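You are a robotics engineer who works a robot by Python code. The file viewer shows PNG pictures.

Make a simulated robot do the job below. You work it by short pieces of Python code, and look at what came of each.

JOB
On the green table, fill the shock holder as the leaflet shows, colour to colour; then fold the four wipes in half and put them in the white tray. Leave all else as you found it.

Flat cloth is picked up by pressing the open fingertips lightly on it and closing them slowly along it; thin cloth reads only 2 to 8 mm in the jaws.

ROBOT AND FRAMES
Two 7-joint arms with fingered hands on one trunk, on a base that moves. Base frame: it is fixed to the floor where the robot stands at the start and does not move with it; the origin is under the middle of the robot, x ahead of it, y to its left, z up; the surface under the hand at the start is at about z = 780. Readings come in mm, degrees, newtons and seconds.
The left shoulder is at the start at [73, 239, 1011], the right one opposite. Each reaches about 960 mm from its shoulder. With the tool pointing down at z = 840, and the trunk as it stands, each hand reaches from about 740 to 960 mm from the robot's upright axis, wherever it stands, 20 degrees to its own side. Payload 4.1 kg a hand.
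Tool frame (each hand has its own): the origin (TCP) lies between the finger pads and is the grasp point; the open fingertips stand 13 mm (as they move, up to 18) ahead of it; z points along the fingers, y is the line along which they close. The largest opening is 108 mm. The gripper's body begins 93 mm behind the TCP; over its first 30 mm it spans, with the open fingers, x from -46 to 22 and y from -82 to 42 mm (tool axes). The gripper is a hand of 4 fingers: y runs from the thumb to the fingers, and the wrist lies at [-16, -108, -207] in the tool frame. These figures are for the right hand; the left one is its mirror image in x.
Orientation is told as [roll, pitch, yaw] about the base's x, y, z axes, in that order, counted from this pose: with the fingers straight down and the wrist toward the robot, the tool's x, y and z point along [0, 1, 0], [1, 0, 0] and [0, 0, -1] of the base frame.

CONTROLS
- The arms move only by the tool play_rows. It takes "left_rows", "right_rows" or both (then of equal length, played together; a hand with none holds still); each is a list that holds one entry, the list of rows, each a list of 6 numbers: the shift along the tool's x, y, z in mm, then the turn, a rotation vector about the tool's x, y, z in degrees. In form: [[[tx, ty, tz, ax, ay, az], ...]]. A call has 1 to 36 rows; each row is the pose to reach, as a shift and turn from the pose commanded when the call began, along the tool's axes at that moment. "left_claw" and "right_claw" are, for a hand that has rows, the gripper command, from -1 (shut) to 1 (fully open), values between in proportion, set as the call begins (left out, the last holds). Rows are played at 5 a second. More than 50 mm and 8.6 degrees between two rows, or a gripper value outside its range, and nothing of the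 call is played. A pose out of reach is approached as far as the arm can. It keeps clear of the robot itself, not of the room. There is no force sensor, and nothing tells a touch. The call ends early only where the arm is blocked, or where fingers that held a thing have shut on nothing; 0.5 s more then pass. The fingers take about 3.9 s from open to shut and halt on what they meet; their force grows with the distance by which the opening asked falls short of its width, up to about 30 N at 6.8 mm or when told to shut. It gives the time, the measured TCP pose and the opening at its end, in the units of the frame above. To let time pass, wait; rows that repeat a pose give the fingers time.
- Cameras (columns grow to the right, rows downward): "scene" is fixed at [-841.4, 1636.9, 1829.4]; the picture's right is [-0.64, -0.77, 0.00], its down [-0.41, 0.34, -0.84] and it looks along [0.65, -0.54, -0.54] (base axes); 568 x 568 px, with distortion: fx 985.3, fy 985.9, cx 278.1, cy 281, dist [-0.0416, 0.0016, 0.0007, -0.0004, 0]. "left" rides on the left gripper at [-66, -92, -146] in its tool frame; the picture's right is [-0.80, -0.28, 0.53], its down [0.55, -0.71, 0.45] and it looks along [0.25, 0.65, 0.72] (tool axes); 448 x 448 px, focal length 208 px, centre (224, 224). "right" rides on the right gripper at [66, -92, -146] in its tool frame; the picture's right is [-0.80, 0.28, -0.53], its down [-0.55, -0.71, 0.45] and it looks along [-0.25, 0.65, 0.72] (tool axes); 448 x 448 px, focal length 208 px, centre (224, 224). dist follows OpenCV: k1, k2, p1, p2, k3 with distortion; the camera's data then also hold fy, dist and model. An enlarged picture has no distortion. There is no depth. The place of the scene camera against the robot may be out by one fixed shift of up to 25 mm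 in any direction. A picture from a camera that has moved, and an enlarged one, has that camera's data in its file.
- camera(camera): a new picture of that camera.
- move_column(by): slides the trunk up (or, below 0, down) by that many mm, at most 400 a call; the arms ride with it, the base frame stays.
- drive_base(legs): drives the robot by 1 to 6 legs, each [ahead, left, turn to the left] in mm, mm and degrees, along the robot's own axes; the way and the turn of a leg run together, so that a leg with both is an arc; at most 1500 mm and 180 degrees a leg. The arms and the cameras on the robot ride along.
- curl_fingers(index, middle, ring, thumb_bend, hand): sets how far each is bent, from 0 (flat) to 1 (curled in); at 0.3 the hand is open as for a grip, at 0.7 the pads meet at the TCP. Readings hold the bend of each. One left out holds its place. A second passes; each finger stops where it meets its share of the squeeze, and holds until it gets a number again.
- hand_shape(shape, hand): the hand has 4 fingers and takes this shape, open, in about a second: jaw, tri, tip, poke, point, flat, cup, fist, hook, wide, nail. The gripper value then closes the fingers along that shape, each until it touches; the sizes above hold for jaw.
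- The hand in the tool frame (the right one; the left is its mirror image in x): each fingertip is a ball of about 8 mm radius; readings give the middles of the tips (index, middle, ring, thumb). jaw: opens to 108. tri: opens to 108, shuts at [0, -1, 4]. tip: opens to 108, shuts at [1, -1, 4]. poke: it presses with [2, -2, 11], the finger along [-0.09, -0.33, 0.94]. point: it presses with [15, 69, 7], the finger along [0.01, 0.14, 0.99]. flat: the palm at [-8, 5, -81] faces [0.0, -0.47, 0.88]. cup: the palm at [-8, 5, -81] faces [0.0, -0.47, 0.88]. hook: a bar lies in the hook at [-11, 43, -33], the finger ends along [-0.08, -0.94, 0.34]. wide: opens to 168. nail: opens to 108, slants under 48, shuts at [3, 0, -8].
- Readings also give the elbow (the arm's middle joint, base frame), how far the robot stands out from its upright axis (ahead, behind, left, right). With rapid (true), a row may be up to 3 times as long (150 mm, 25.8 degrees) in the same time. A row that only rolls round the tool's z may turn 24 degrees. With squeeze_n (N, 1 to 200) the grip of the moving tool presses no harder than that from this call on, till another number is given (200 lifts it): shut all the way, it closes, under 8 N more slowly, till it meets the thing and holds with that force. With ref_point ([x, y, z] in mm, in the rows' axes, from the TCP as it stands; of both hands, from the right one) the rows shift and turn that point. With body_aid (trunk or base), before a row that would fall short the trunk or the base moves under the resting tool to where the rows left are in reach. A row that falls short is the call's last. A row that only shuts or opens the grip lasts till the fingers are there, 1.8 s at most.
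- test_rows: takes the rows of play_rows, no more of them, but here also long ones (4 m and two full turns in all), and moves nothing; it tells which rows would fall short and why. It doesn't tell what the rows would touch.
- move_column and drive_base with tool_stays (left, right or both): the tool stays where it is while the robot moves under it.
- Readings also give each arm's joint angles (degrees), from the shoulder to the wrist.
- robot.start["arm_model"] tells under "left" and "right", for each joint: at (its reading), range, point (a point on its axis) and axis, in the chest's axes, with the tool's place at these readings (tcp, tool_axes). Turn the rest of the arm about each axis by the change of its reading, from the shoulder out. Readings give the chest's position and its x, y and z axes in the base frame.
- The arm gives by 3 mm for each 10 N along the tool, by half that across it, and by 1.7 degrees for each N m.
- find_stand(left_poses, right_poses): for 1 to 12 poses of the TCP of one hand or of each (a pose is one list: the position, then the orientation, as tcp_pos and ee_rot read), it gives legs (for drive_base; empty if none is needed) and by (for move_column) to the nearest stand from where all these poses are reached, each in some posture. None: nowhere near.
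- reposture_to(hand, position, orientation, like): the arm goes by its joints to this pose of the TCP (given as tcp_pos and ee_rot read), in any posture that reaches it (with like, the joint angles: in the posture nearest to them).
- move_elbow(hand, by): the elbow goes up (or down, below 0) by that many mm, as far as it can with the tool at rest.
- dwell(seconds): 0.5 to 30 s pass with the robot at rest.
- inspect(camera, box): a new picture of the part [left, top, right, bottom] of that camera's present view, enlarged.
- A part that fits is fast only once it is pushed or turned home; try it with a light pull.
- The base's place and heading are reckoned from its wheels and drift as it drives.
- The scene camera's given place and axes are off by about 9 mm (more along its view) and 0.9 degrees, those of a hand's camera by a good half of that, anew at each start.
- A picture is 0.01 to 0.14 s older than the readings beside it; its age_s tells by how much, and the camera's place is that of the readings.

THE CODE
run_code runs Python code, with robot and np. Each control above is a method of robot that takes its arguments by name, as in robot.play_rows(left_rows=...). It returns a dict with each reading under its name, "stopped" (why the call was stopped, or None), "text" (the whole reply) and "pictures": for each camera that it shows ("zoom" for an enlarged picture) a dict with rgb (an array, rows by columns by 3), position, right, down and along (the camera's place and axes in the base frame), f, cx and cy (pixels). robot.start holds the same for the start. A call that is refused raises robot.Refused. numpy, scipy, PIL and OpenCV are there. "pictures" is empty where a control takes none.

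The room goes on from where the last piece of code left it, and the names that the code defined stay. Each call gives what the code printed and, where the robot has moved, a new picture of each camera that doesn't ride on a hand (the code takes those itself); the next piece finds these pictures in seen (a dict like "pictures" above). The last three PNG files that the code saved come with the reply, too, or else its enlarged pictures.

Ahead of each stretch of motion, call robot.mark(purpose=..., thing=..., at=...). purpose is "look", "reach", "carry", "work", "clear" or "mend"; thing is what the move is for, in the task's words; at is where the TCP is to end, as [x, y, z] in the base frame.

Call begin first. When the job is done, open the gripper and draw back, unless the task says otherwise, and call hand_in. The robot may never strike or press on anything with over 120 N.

Request:
begin()

```text
The code runs in /workdir/runs/start0.
time: 0.0
left_tcp_pos: [466.9, 486.9, 981.8]
left_ee_rot: [0.0, 0.1, 0.0]
left_grip_width: 107.6
left_shape: jaw
left_bend: [0.3, 0.3, 0.3, 0.3]
left_fingertips: [[-8.5, 61.2, 3.8], [9.9, 62.6, 3.5], [28.1, 62.0, 0.0], [6.6, -60.0, 1.8]]
left_joint angles: [7.9, 80.2, 31.2, 129.8, 83.2, -97.3, 36.3]
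left_elbow: [122.0, 618.0, 967.0]
right_tcp_pos: [561.3, 30.5, 1005.7]
right_ee_rot: [-0.1, -0.1, 0.0]
right_grip_width: 107.9
right_shape: jaw
right_bend: [0.3, 0.3, 0.3, 0.3]
right_fingertips: [[9.0, 60.9, 3.6], [-10.1, 61.6, 4.2], [-27.6, 62.6, -0.6], [-6.7, -60.5, 2.0]]
right_joint angles: [106.0, 40.5, -65.4, 98.1, -104.0, 94.5, -101.1]
right_elbow: [436.0, -318.0, 1182.0]
trunk travel left (down, up): [-518.0, 422.0]
robot x, y, heading: [-0.0, 2.8, -0.1]
stands out: [640.0, 290.0, 700.0, 380.0]
chest position: [3.4, 1.9, 1010.9]
chest axes: [[1.0, 0.0, -0.0034], [0.0, 1.0, -0.0019], [0.0034, 0.0019, 1.0]]
at 0 s; pictures: scene
```

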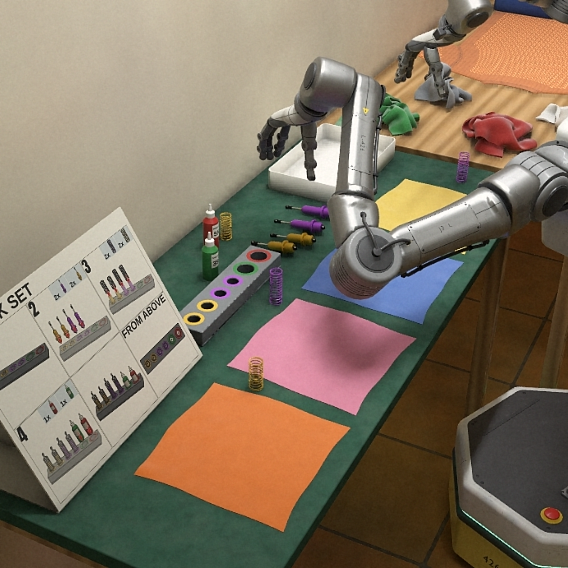

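```python
from PIL import Image
import json
def save(p,name,scale=1):
    im=Image.fromarray(p['rgb'])
    if scale!=1: im=im.resize((int(im.width*scale),int(im.height*scale)),Image.LANCZOS)
    im.save(name)
r=robot.inspect(camera='scene',box=[0,200,210,520]); save(r['pictures']['zoom'],'a.png')
print({k:v for k,v in r['pictures']['zoom'].items() if k!='rgb'}, r['pictures']['zoom']['rgb'].shape)
l=robot.camera(camera='left'); save(l['pictures']['left'],'l.png',2)
rr=robot.camera(camera='right'); save(rr['pictures']['right'],'r.png',2)
print(robot.start.keys())
print(robot.start['arm_model'])
print({k:v for k,v in l['pictures']['left'].items() if k!='rgb'})
print({k:v for k,v in robot.start['pictures']['scene'].items() if k!='rgb'})
```

```text
{'position': array([-841.4, 1636.9, 1829.4]), 'right': array([-0.6439, -0.7651,  0.    ]), 'down': array([-0.4095,  0.3446, -0.8447]), 'along': array([ 0.6463, -0.5439, -0.5352]), 'f': 1741.5, 'cx': 517.9, 'cy': 143.7, 'age_s': 0.073} (568, 568, 3)
dict_keys(['stopped', 'text', 'time', 'left_tcp_pos', 'left_ee_rot', 'left_grip_width', 'left_shape', 'left_bend', 'left_fingertips', 'left_joint angles', 'left_elbow', 'right_tcp_pos', 'right_ee_rot', 'right_grip_width', 'right_shape', 'right_bend', 'right_fingertips', 'right_joint angles', 'right_elbow', 'trunk travel left (down, up)', 'robot x, y, heading', 'stands out', 'chest position', 'chest axes', 'pictures', 'arm_model'])
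{'left': {'at': [7.9, 80.2, 31.25, 129.85, 83.17, -97.25, 36.33], 'range': [[-66.0, 170.0], [-23.0, 147.0], [-147.0, 147.0], [2.0, 144.0], [-164.0, 164.0], [-115.0, 115.0], [-172.0, 172.0]], 'point': [[66.6, 163.7, 0.8], [69.6, 237.3, 1.2], [76.8, 350.3, -17.6], [118.3, 615.9, -42.0], [194.7, 578.5, 28.2], [351.0, 498.6, 182.5], [384.4, 498.8, 138.8]], 'axis': [[0.001, -0.9548, -0.2973], [0.9901, -0.0409, 0.1346], [-0.0629, -0.9845, 0.1639], [0.6211, -0.1672, -0.7657], [-0.5594, 0.5896, -0.5826], [-0.4711, -0.8045, -0.3618], [-0.6059, -0.0029, 0.7955]], 'slides': [False, False, False, False, False, False, False], 'tcp': [460.3, 483.2, -23.9], 'tool_axes': [[-0.0002, 1.0, 0.0035], [1.0, 0.0002, 0.0051], [0.0051, 0.0035, -1.0]]}, 'right': {'at': [105.96, 40.55, -65.38, 98.08, -103.98, 94.48, -101.08], 'range': [[-66.0, 170.0], [-23.0, 147.0], [-147.0, 147.0], [2.0, 144.0], [-164.0, 164.0], [-115.0, 115.0], [-172.0, 172.0]], 'point': [[66.6, -167.6, 0.2], [87.4, -233.0, 26.6], [188.7, -268.1, 68.1], [432.2, -320.0, 172.1], [471.9, -222.0, 203.4], [444.7, 10.2, 205.0], [478.2, 10.2, 161.3]], 'axis': [[-0.001, -0.9559, 0.2937], [0.278, -0.2824, -0.9181], [0.8815, -0.3049, 0.3607], [-0.4118, -0.1222, 0.9031], [0.1052, 0.978, 0.1802], [-0.7789, 0.1937, -0.5965], [0.6081, 0.0011, -0.7938]], 'slides': [False, False, False, False, False, False, False], 'tcp': [554.6, 26.7, -1.1], 'tool_axes': [[0.0005, 1.0, 0.0017], [1.0, -0.0005, 0.0079], [0.0079, 0.0017, -1.0]]}}
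{'position': array([ 375.3,  421.9, 1127.3]), 'right': array([-0.2843, -0.7975, -0.5322]), 'down': array([-0.7063,  0.5496, -0.4462]), 'along': array([ 0.6483,  0.2491, -0.7194]), 'f': 208.0, 'cx': 224.0, 'cy': 224.0, 'age_s': 0.074}
{'position': array([-841.4, 1636.9, 1829.4]), 'right': array([-0.6439, -0.7651,  0.    ]), 'down': array([-0.4095,  0.3446, -0.8447]), 'along': array([ 0.6463, -0.5439, -0.5352]), 'f': 985.3, 'cx': 278.1, 'cy': 281.0, 'fy': 985.9, 'dist': array([-0.0416,  0.0016,  0.0007, -0.0004,  0.    ]), 'model': 'radial', 'age_s': 0.073}
at 0 s; pictures: a.png, l.png, r.png
```

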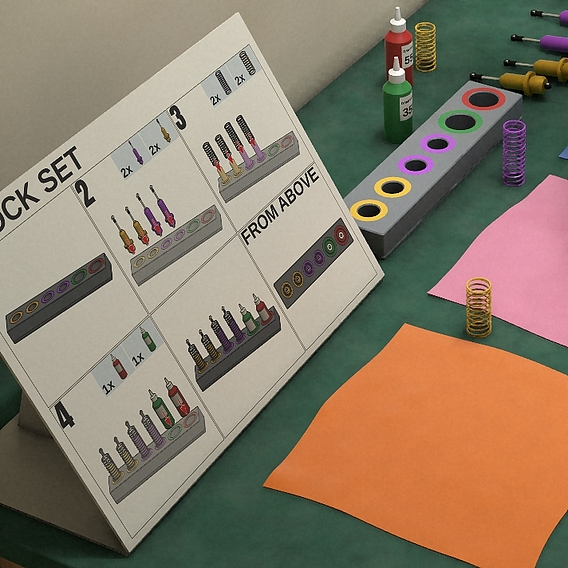

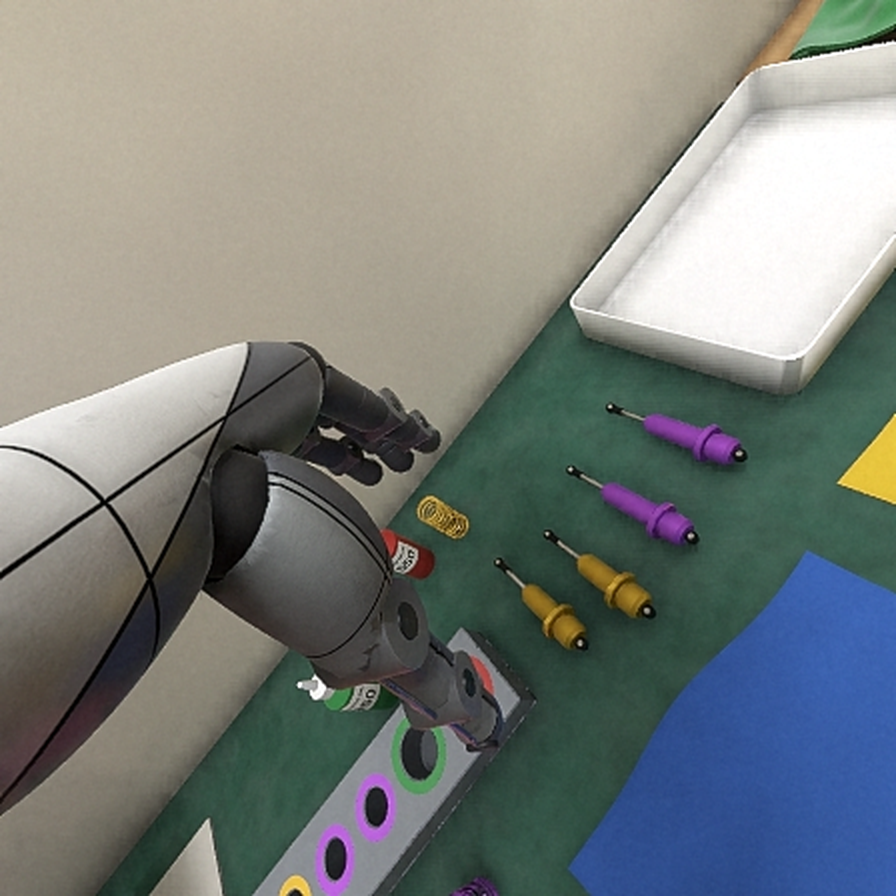

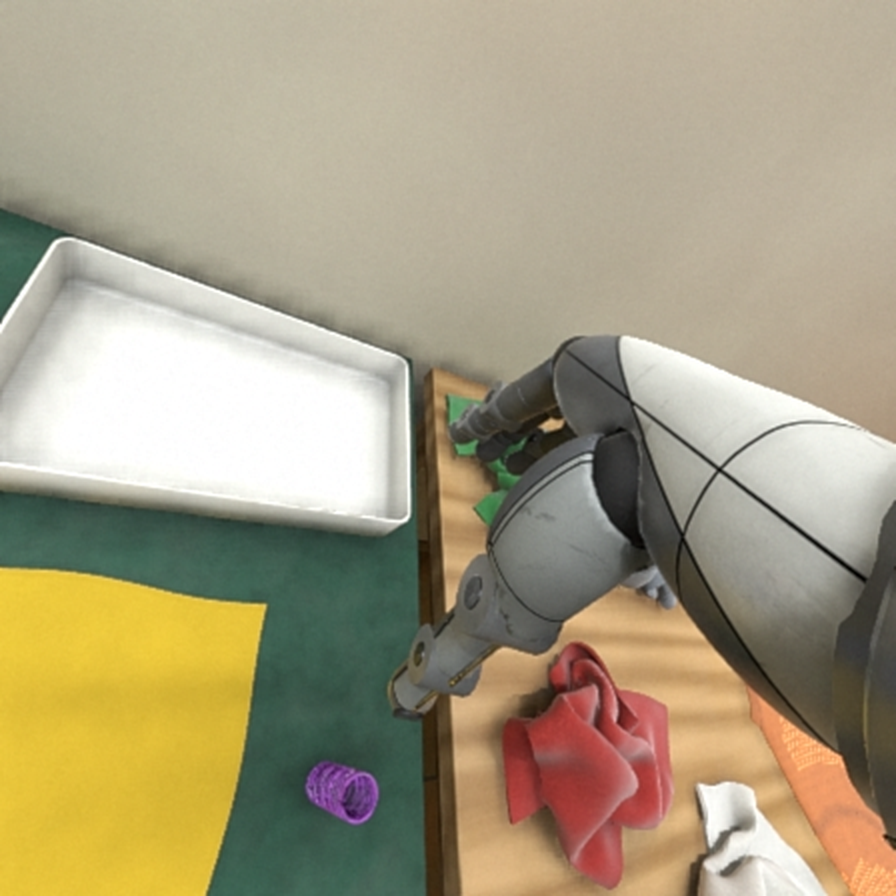

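```python
def zoom(cam,box,name,scale=1):
    r=robot.inspect(camera=cam,box=box); p=r['pictures']['zoom']; save(p,name,scale); return p
z1=zoom('scene',[20,270,120,370],'a.png',1.6)
z2=zoom('scene',[80,215,180,315],'b.png',1.6)
z3=zoom('scene',[10,380,120,490],'c.png',1.6)
```

```text
at 0 s; pictures: a.png, b.png, c.png
```

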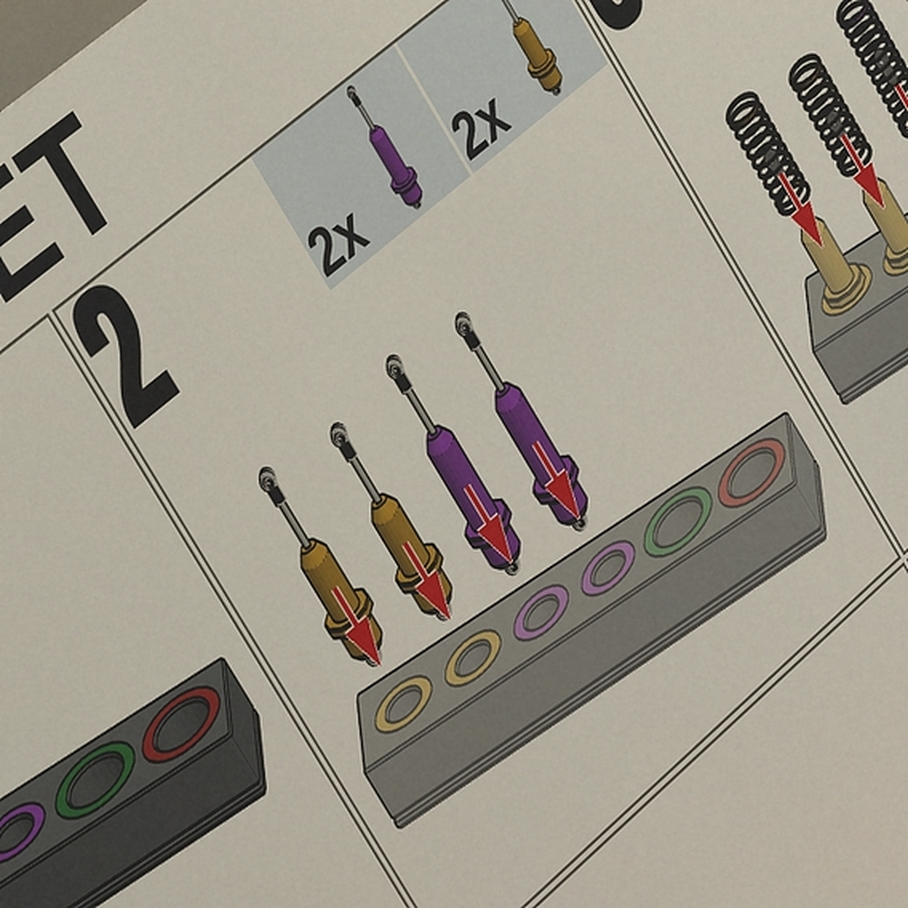

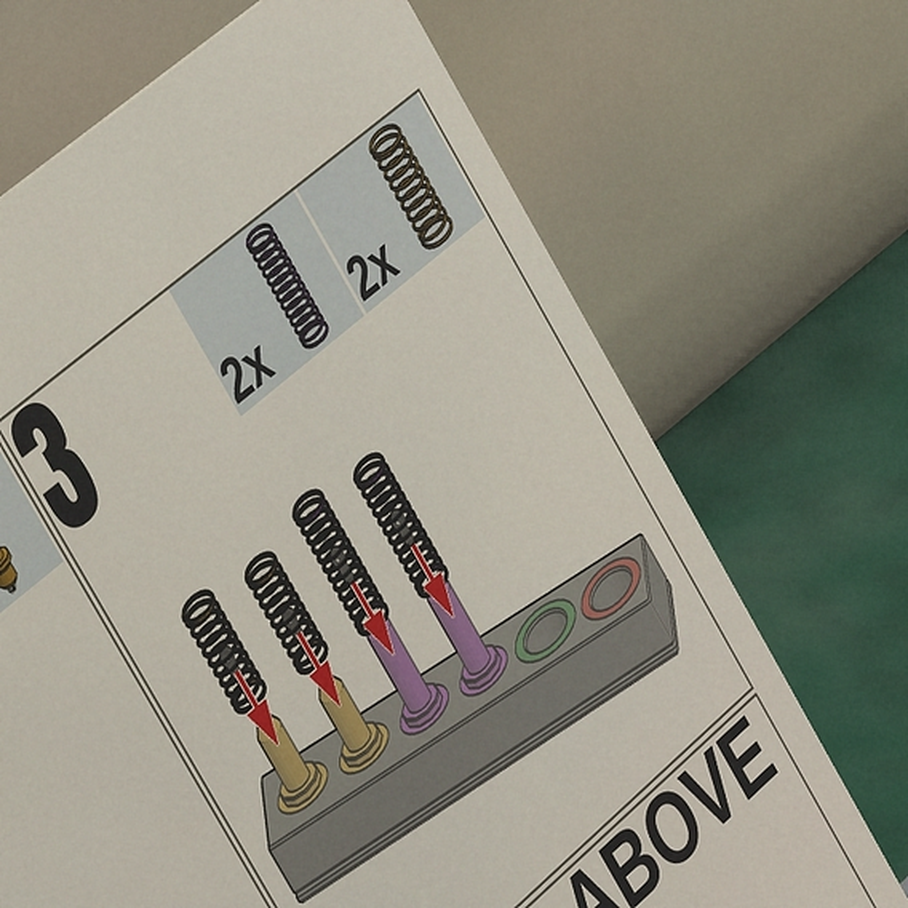

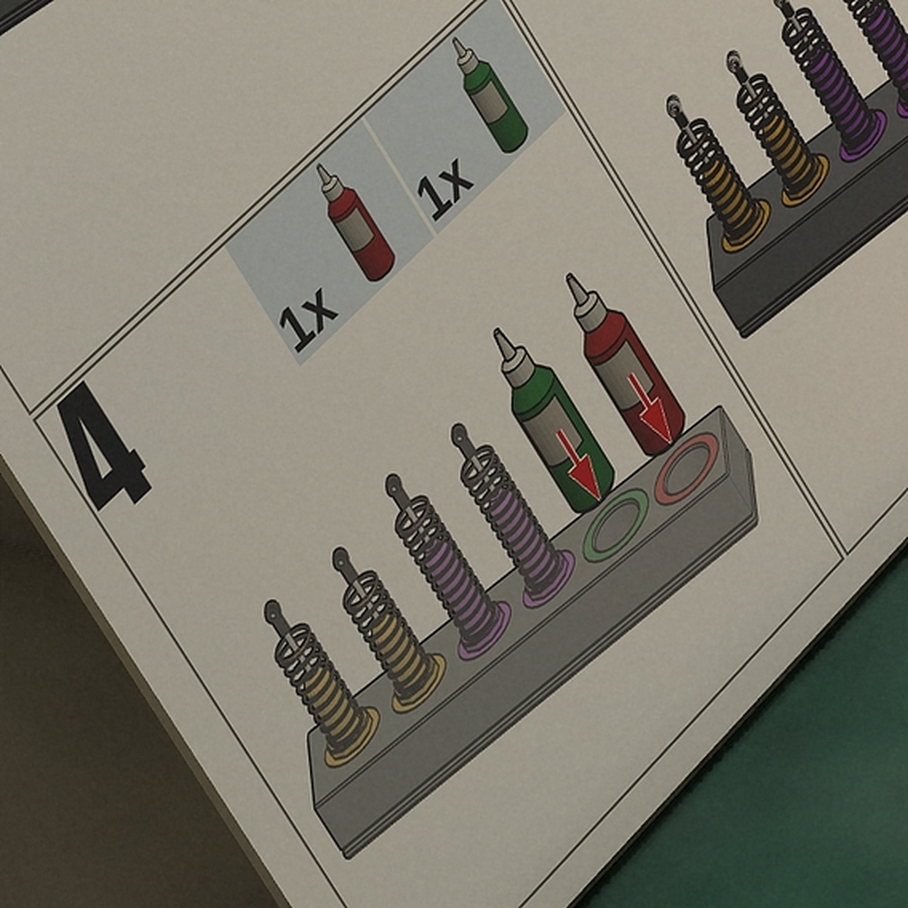

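```python
z1=zoom('scene',[85,310,195,420],'a.png',1.6)
z2=zoom('scene',[175,235,295,355],'b.png',1.6)
z3=zoom('scene',[190,180,340,330],'c.png',1.6)
```

```text
at 0 s; pictures: a.png, b.png, c.png
```

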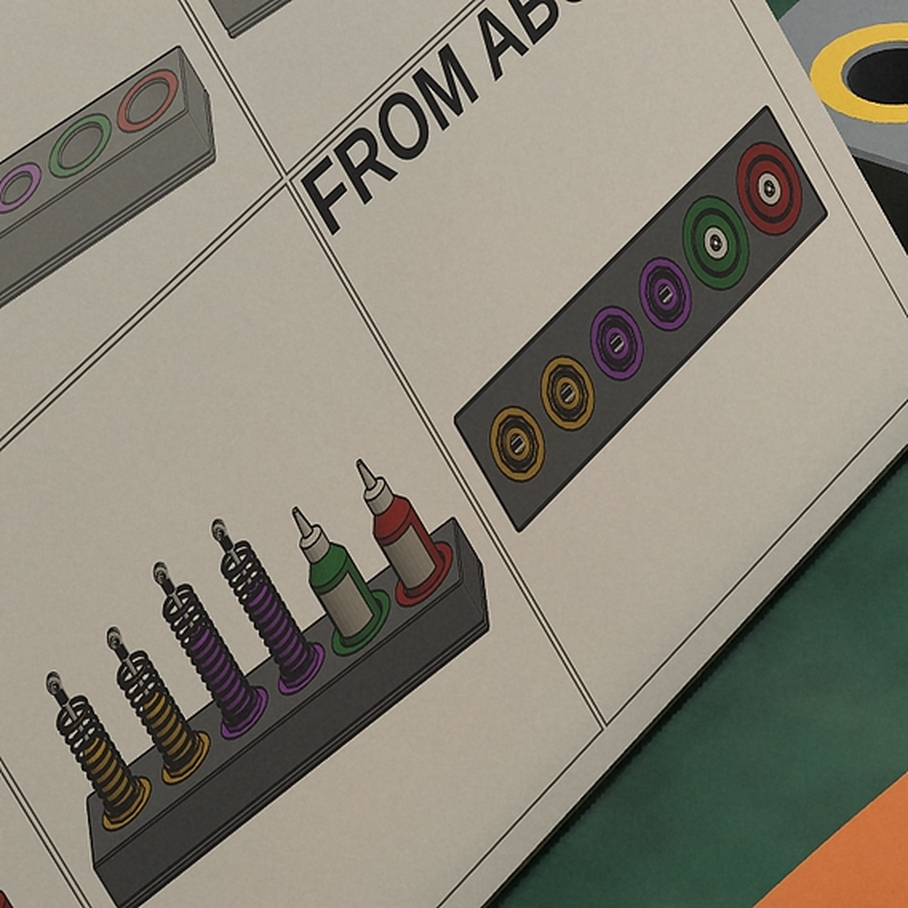

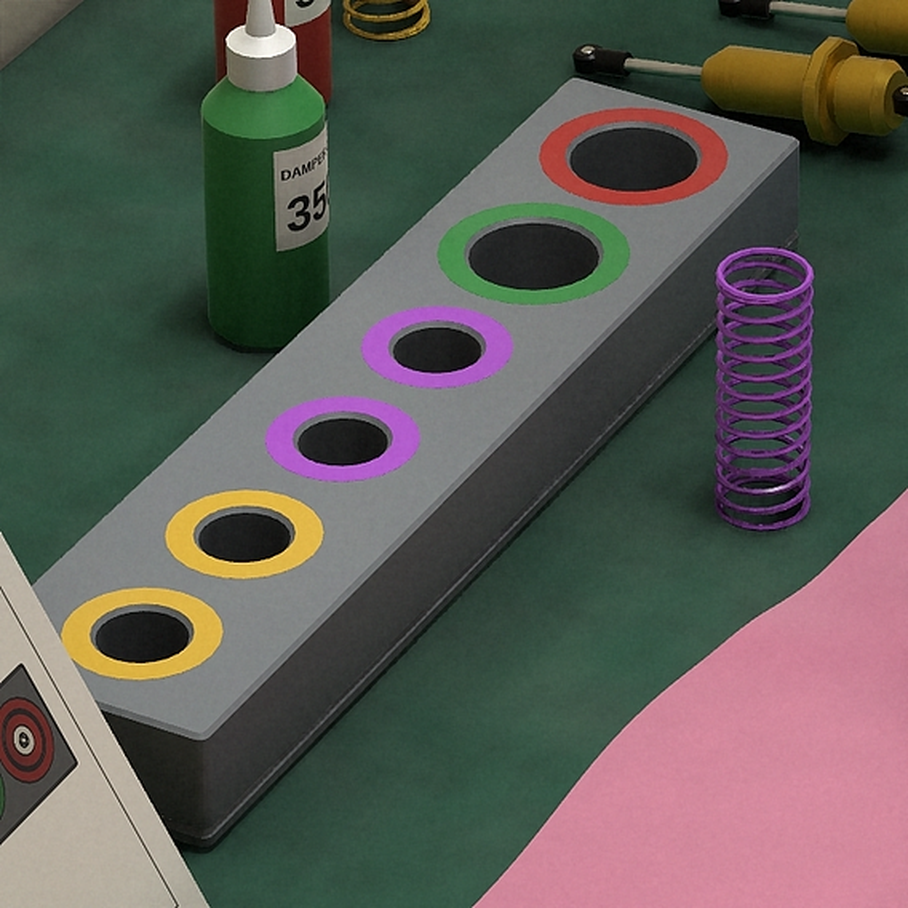

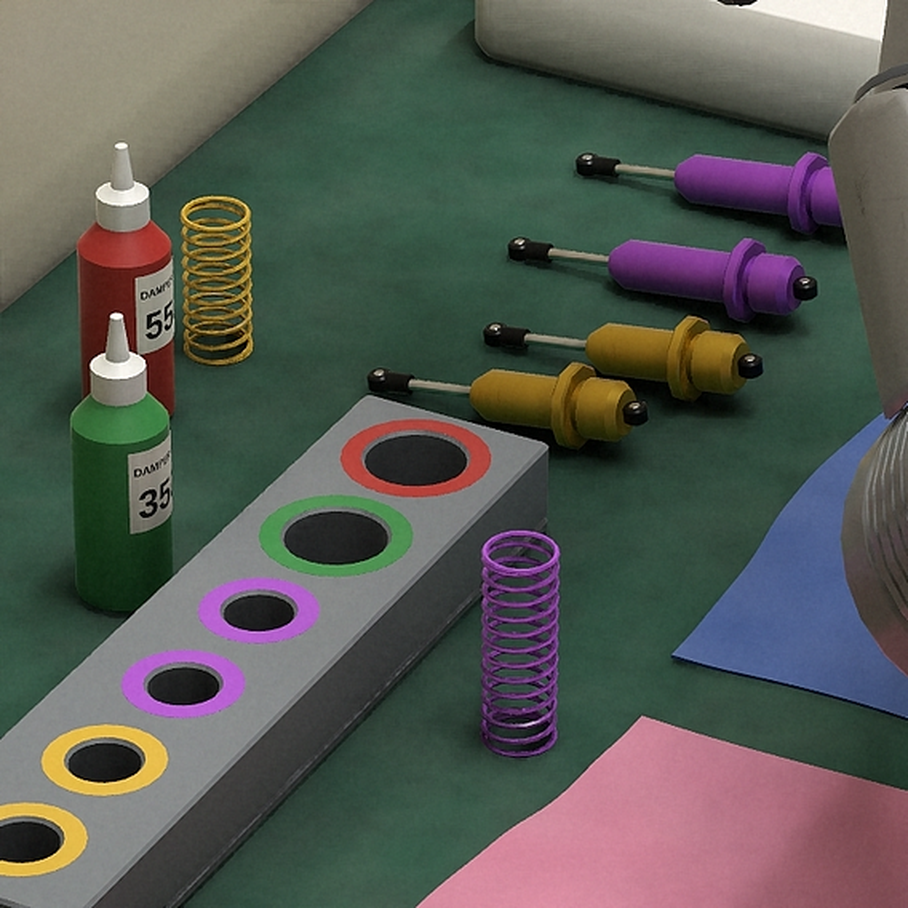

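```python
import cv2
from scipy.spatial.transform import Rotation as Rot
np.set_printoptions(precision=1,suppress=True,linewidth=160)
def camR(p): return np.array([p['right'],p['down'],p['along']],float)
def ray(p,u,v):
    if 'dist' in p and p['dist'] is not None:
        K=np.array([[p['f'],0,p['cx']],[0,p.get('fy',p['f']),p['cy']],[0,0,1]])
        x,y=cv2.undistortPoints(np.array([[[u,v]]],float),K,np.array(p['dist'],float))[0,0]
    else: x,y=(u-p['cx'])/p['f'],(v-p['cy'])/p['f']
    d=camR(p).T@np.array([x,y,1.]); return np.array(p['position'],float),d/np.linalg.norm(d)
def onz(p,u,v,z):
    o,d=ray(p,u,v); return o+d*(z-o[2])/d[2]
def proj(p,P):
    P=np.atleast_2d(np.array(P,float)); c=(P-p['position'])@camR(p).T
    x,y=c[:,0]/c[:,2],c[:,1]/c[:,2]
    if 'dist' in p and p['dist'] is not None:
        k1,k2,p1,p2,k3=p['dist']; r2=x*x+y*y; f=1+k1*r2+k2*r2*r2+k3*r2**3
        x,y=x*f+2*p1*x*y+p2*(r2+2*x*x), y*f+p1*(r2+2*y*y)+2*p2*x*y
    out=np.stack([x*p['f']+p['cx'],y*p.get('fy',p['f'])+p['cy']],1)
    out[c[:,2]<=1]=-1e4
    return out
def tri(rays):
    A=np.zeros((3,3));b=np.zeros(3)
    for o,d in rays:
        M=np.eye(3)-np.outer(d,d);A+=M;b+=M@o
    X=np.linalg.solve(A,b)
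    return X,[float(np.linalg.norm((np.eye(3)-np.outer(d,d))@(X-o))) for o,d in rays]
def ortho(p,x0,x1,y0,y1,z,s=1.0,grid=50,name=None):
    # picture: up=+x, left=+y
    H=int((x1-x0)*s);W=int((y1-y0)*s)
    X=x1-(np.arange(H)+.5)/s;Y=y1-(np.arange(W)+.5)/s
    XX,YY=np.meshgrid(X,Y,indexing='ij')
    uv=proj(p,np.stack([XX.ravel(),YY.ravel(),np.full(XX.size,z)],1)).reshape(H,W,2).astype(np.float32)
    im=cv2.remap(p['rgb'],uv[...,0]-.5,uv[...,1]-.5,cv2.INTER_CUBIC)
    if grid:
        ov=im.copy()
        for x in range(int(np.ceil(x0/grid)*grid),int(x1),grid):
            r=int((x1-x)*s);cv2.line(ov,(0,r),(W,r),(255,255,255),1)
        for y in range(int(np.ceil(y0/grid)*grid),int(y1),grid):
            c=int((y1-y)*s);cv2.line(ov,(c,0),(c,H),(255,255,255),1)
        im=cv2.addWeighted(im,.75,ov,.25,0)
        for x in range(int(np.ceil(x0/grid)*grid),int(x1),grid):
            cv2.putText(im,str(x),(2,int((x1-x)*s)-2),0,.4,(0,255,255),1)
        for y in range(int(np.ceil(y0/grid)*grid),int(y1),grid):
            cv2.putText(im,str(y),(int((y1-y)*s)+2,12),0,.4,(0,255,255),1)
    if name: Image.fromarray(im).save(name)
    return im
S0=robot.start['pictures']['scene'];L0=l['pictures']['left'];R0=rr['pictures']['right']
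ortho(S0,100,900,-200,1300,780,0.9,100,'a.png');ortho(L0,100,900,-200,1300,780,0.9,100,'b.png');ortho(R0,100,900,-200,1300,780,0.9,100,'c.png');
```

```text
at 0 s; pictures: a.png, b.png, c.png
```

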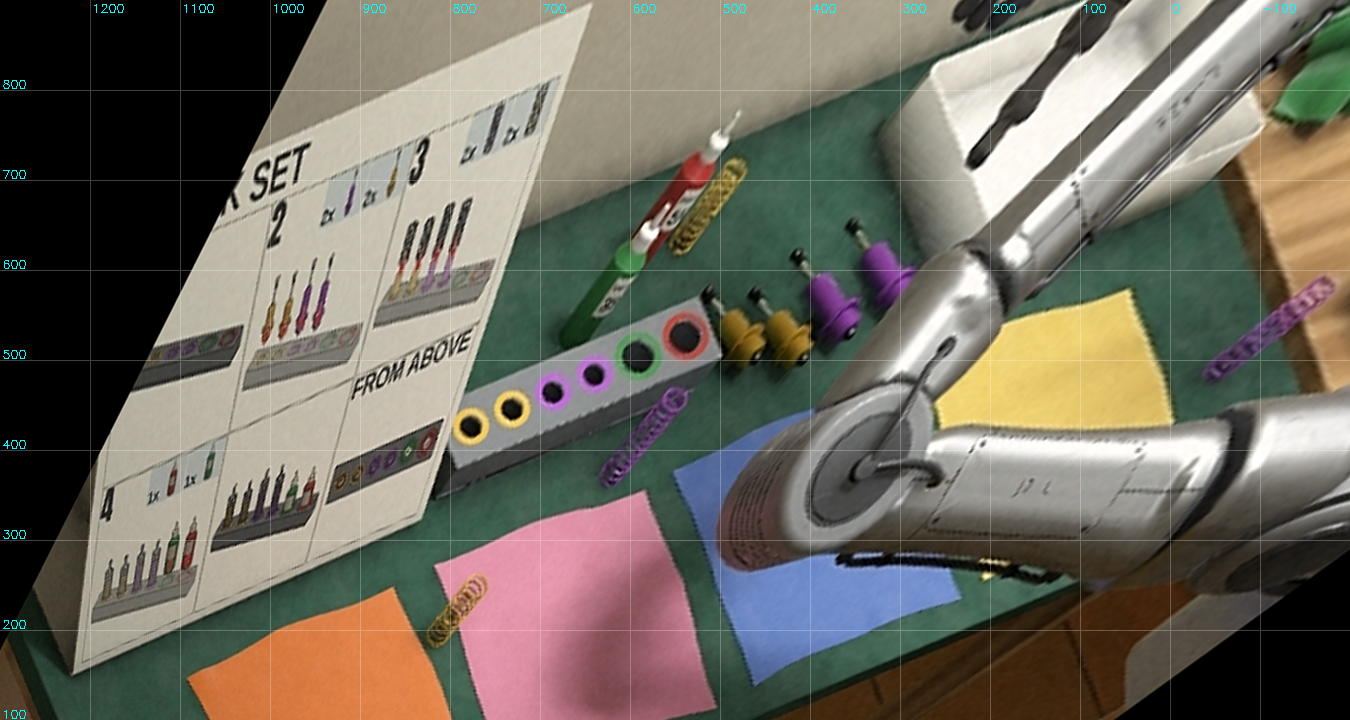

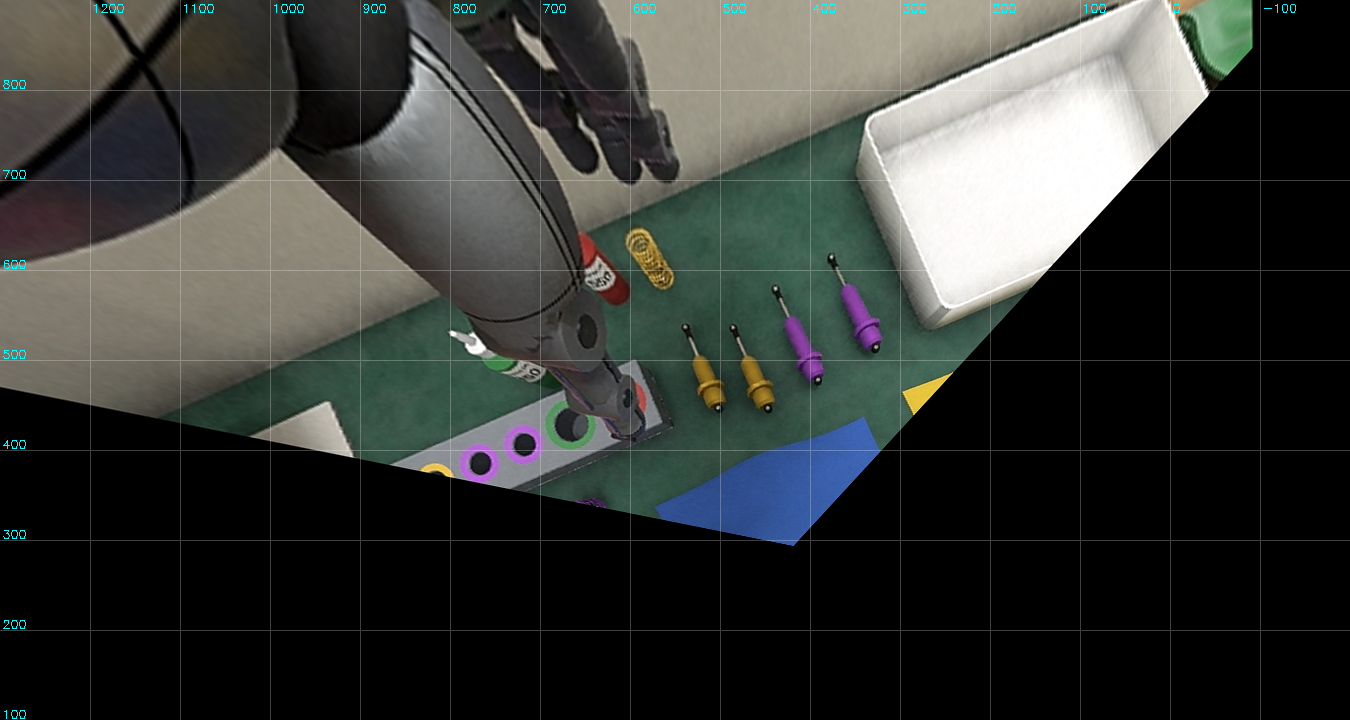

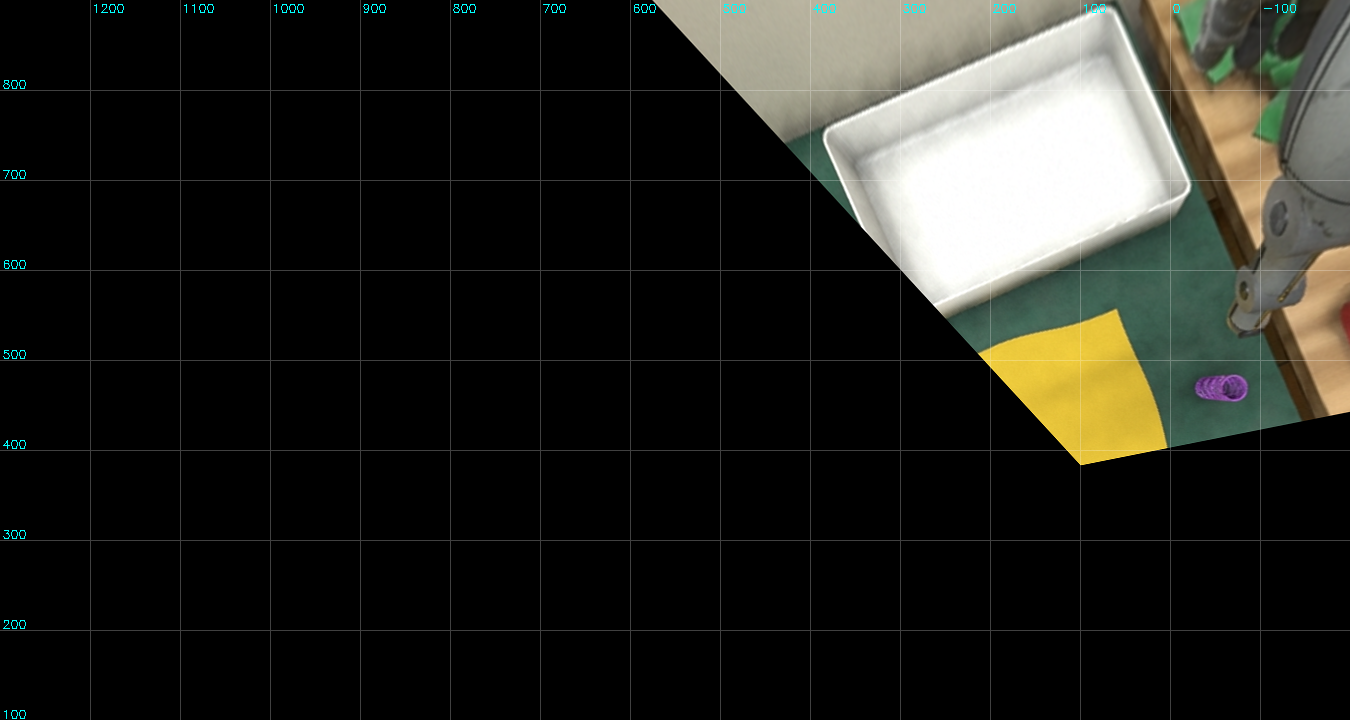

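```python
import time, pickle
def mosaic(cam,n=3,box=None):
    # enlarged tiles pasted in one pinhole picture
    N=568 if cam=='scene' else 448
    if box is None: box=[0,0,N,N]
    w=(box[2]-box[0])/n; tiles=[]
    for j in range(n):
        for i in range(n):
            b=[box[0]+i*w,box[1]+j*w,box[0]+(i+1)*w,box[1]+(j+1)*w]
            b=[max(0,int(np.floor(b[0]-1))),max(0,int(np.floor(b[1]-1))),min(N,int(np.ceil(b[2]+1))),min(N,int(np.ceil(b[3]+1)))]
            tiles.append(robot.inspect(camera=cam,box=b)['pictures']['zoom'])
    f=np.median([t['f'] for t in tiles])
    x0=min(-t['cx']/t['f'] for t in tiles);x1=max((t['rgb'].shape[1]-t['cx'])/t['f'] for t in tiles)
    y0=min(-t['cy']/t['f'] for t in tiles);y1=max((t['rgb'].shape[0]-t['cy'])/t['f'] for t in tiles)
    W=int((x1-x0)*f);H=int((y1-y0)*f);cx=-x0*f;cy=-y0*f
    out=np.zeros((H,W,3),np.uint8)
    for t in tiles:
        s=f/t['f']
        M=np.array([[s,0,cx-s*t['cx']+.5*s-.5],[0,s,cy-s*t['cy']+.5*s-.5]])
        im=cv2.warpAffine(t['rgb'],M,(W,H),flags=cv2.INTER_CUBIC,borderMode=cv2.BORDER_REPLICATE)
        m=cv2.warpAffine(np.ones(t['rgb'].shape[:2],np.uint8),M,(W,H),flags=cv2.INTER_NEAREST)>0
        out[m]=im[m]
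    p={k:tiles[0][k] for k in('position','right','down','along')};p.update(f=f,cx=cx,cy=cy,rgb=out,cam=cam)
    return p
t0=time.time()
SM0=mosaic('scene',3);print(time.time()-t0);LM0=mosaic('left',3);RM0=mosaic('right',3)
print(time.time()-t0,SM0['rgb'].shape,LM0['rgb'].shape)
save(SM0,'a.png');save(LM0,'b.png');save(RM0,'c.png')
print({k:v for k,v in SM0.items() if k!='rgb'})
print(robot.camera(camera='left')['text'])
```

```text
4.422560691833496
9.46536135673523 (1685, 1686, 3) (1320, 1320, 3)
{'position': array([-841.4, 1636.9, 1829.4]), 'right': array([-0.6, -0.8,  0. ]), 'down': array([-0.4,  0.3, -0.8]), 'along': array([ 0.6, -0.5, -0.5]), 'f': np.float64(2904.1), 'cx': np.float64(825.1819450666851), 'cy': np.float64(834.5264749542583), 'cam': 'scene'}
taken
at 0 s; pictures: a.png, b.png, c.png
```

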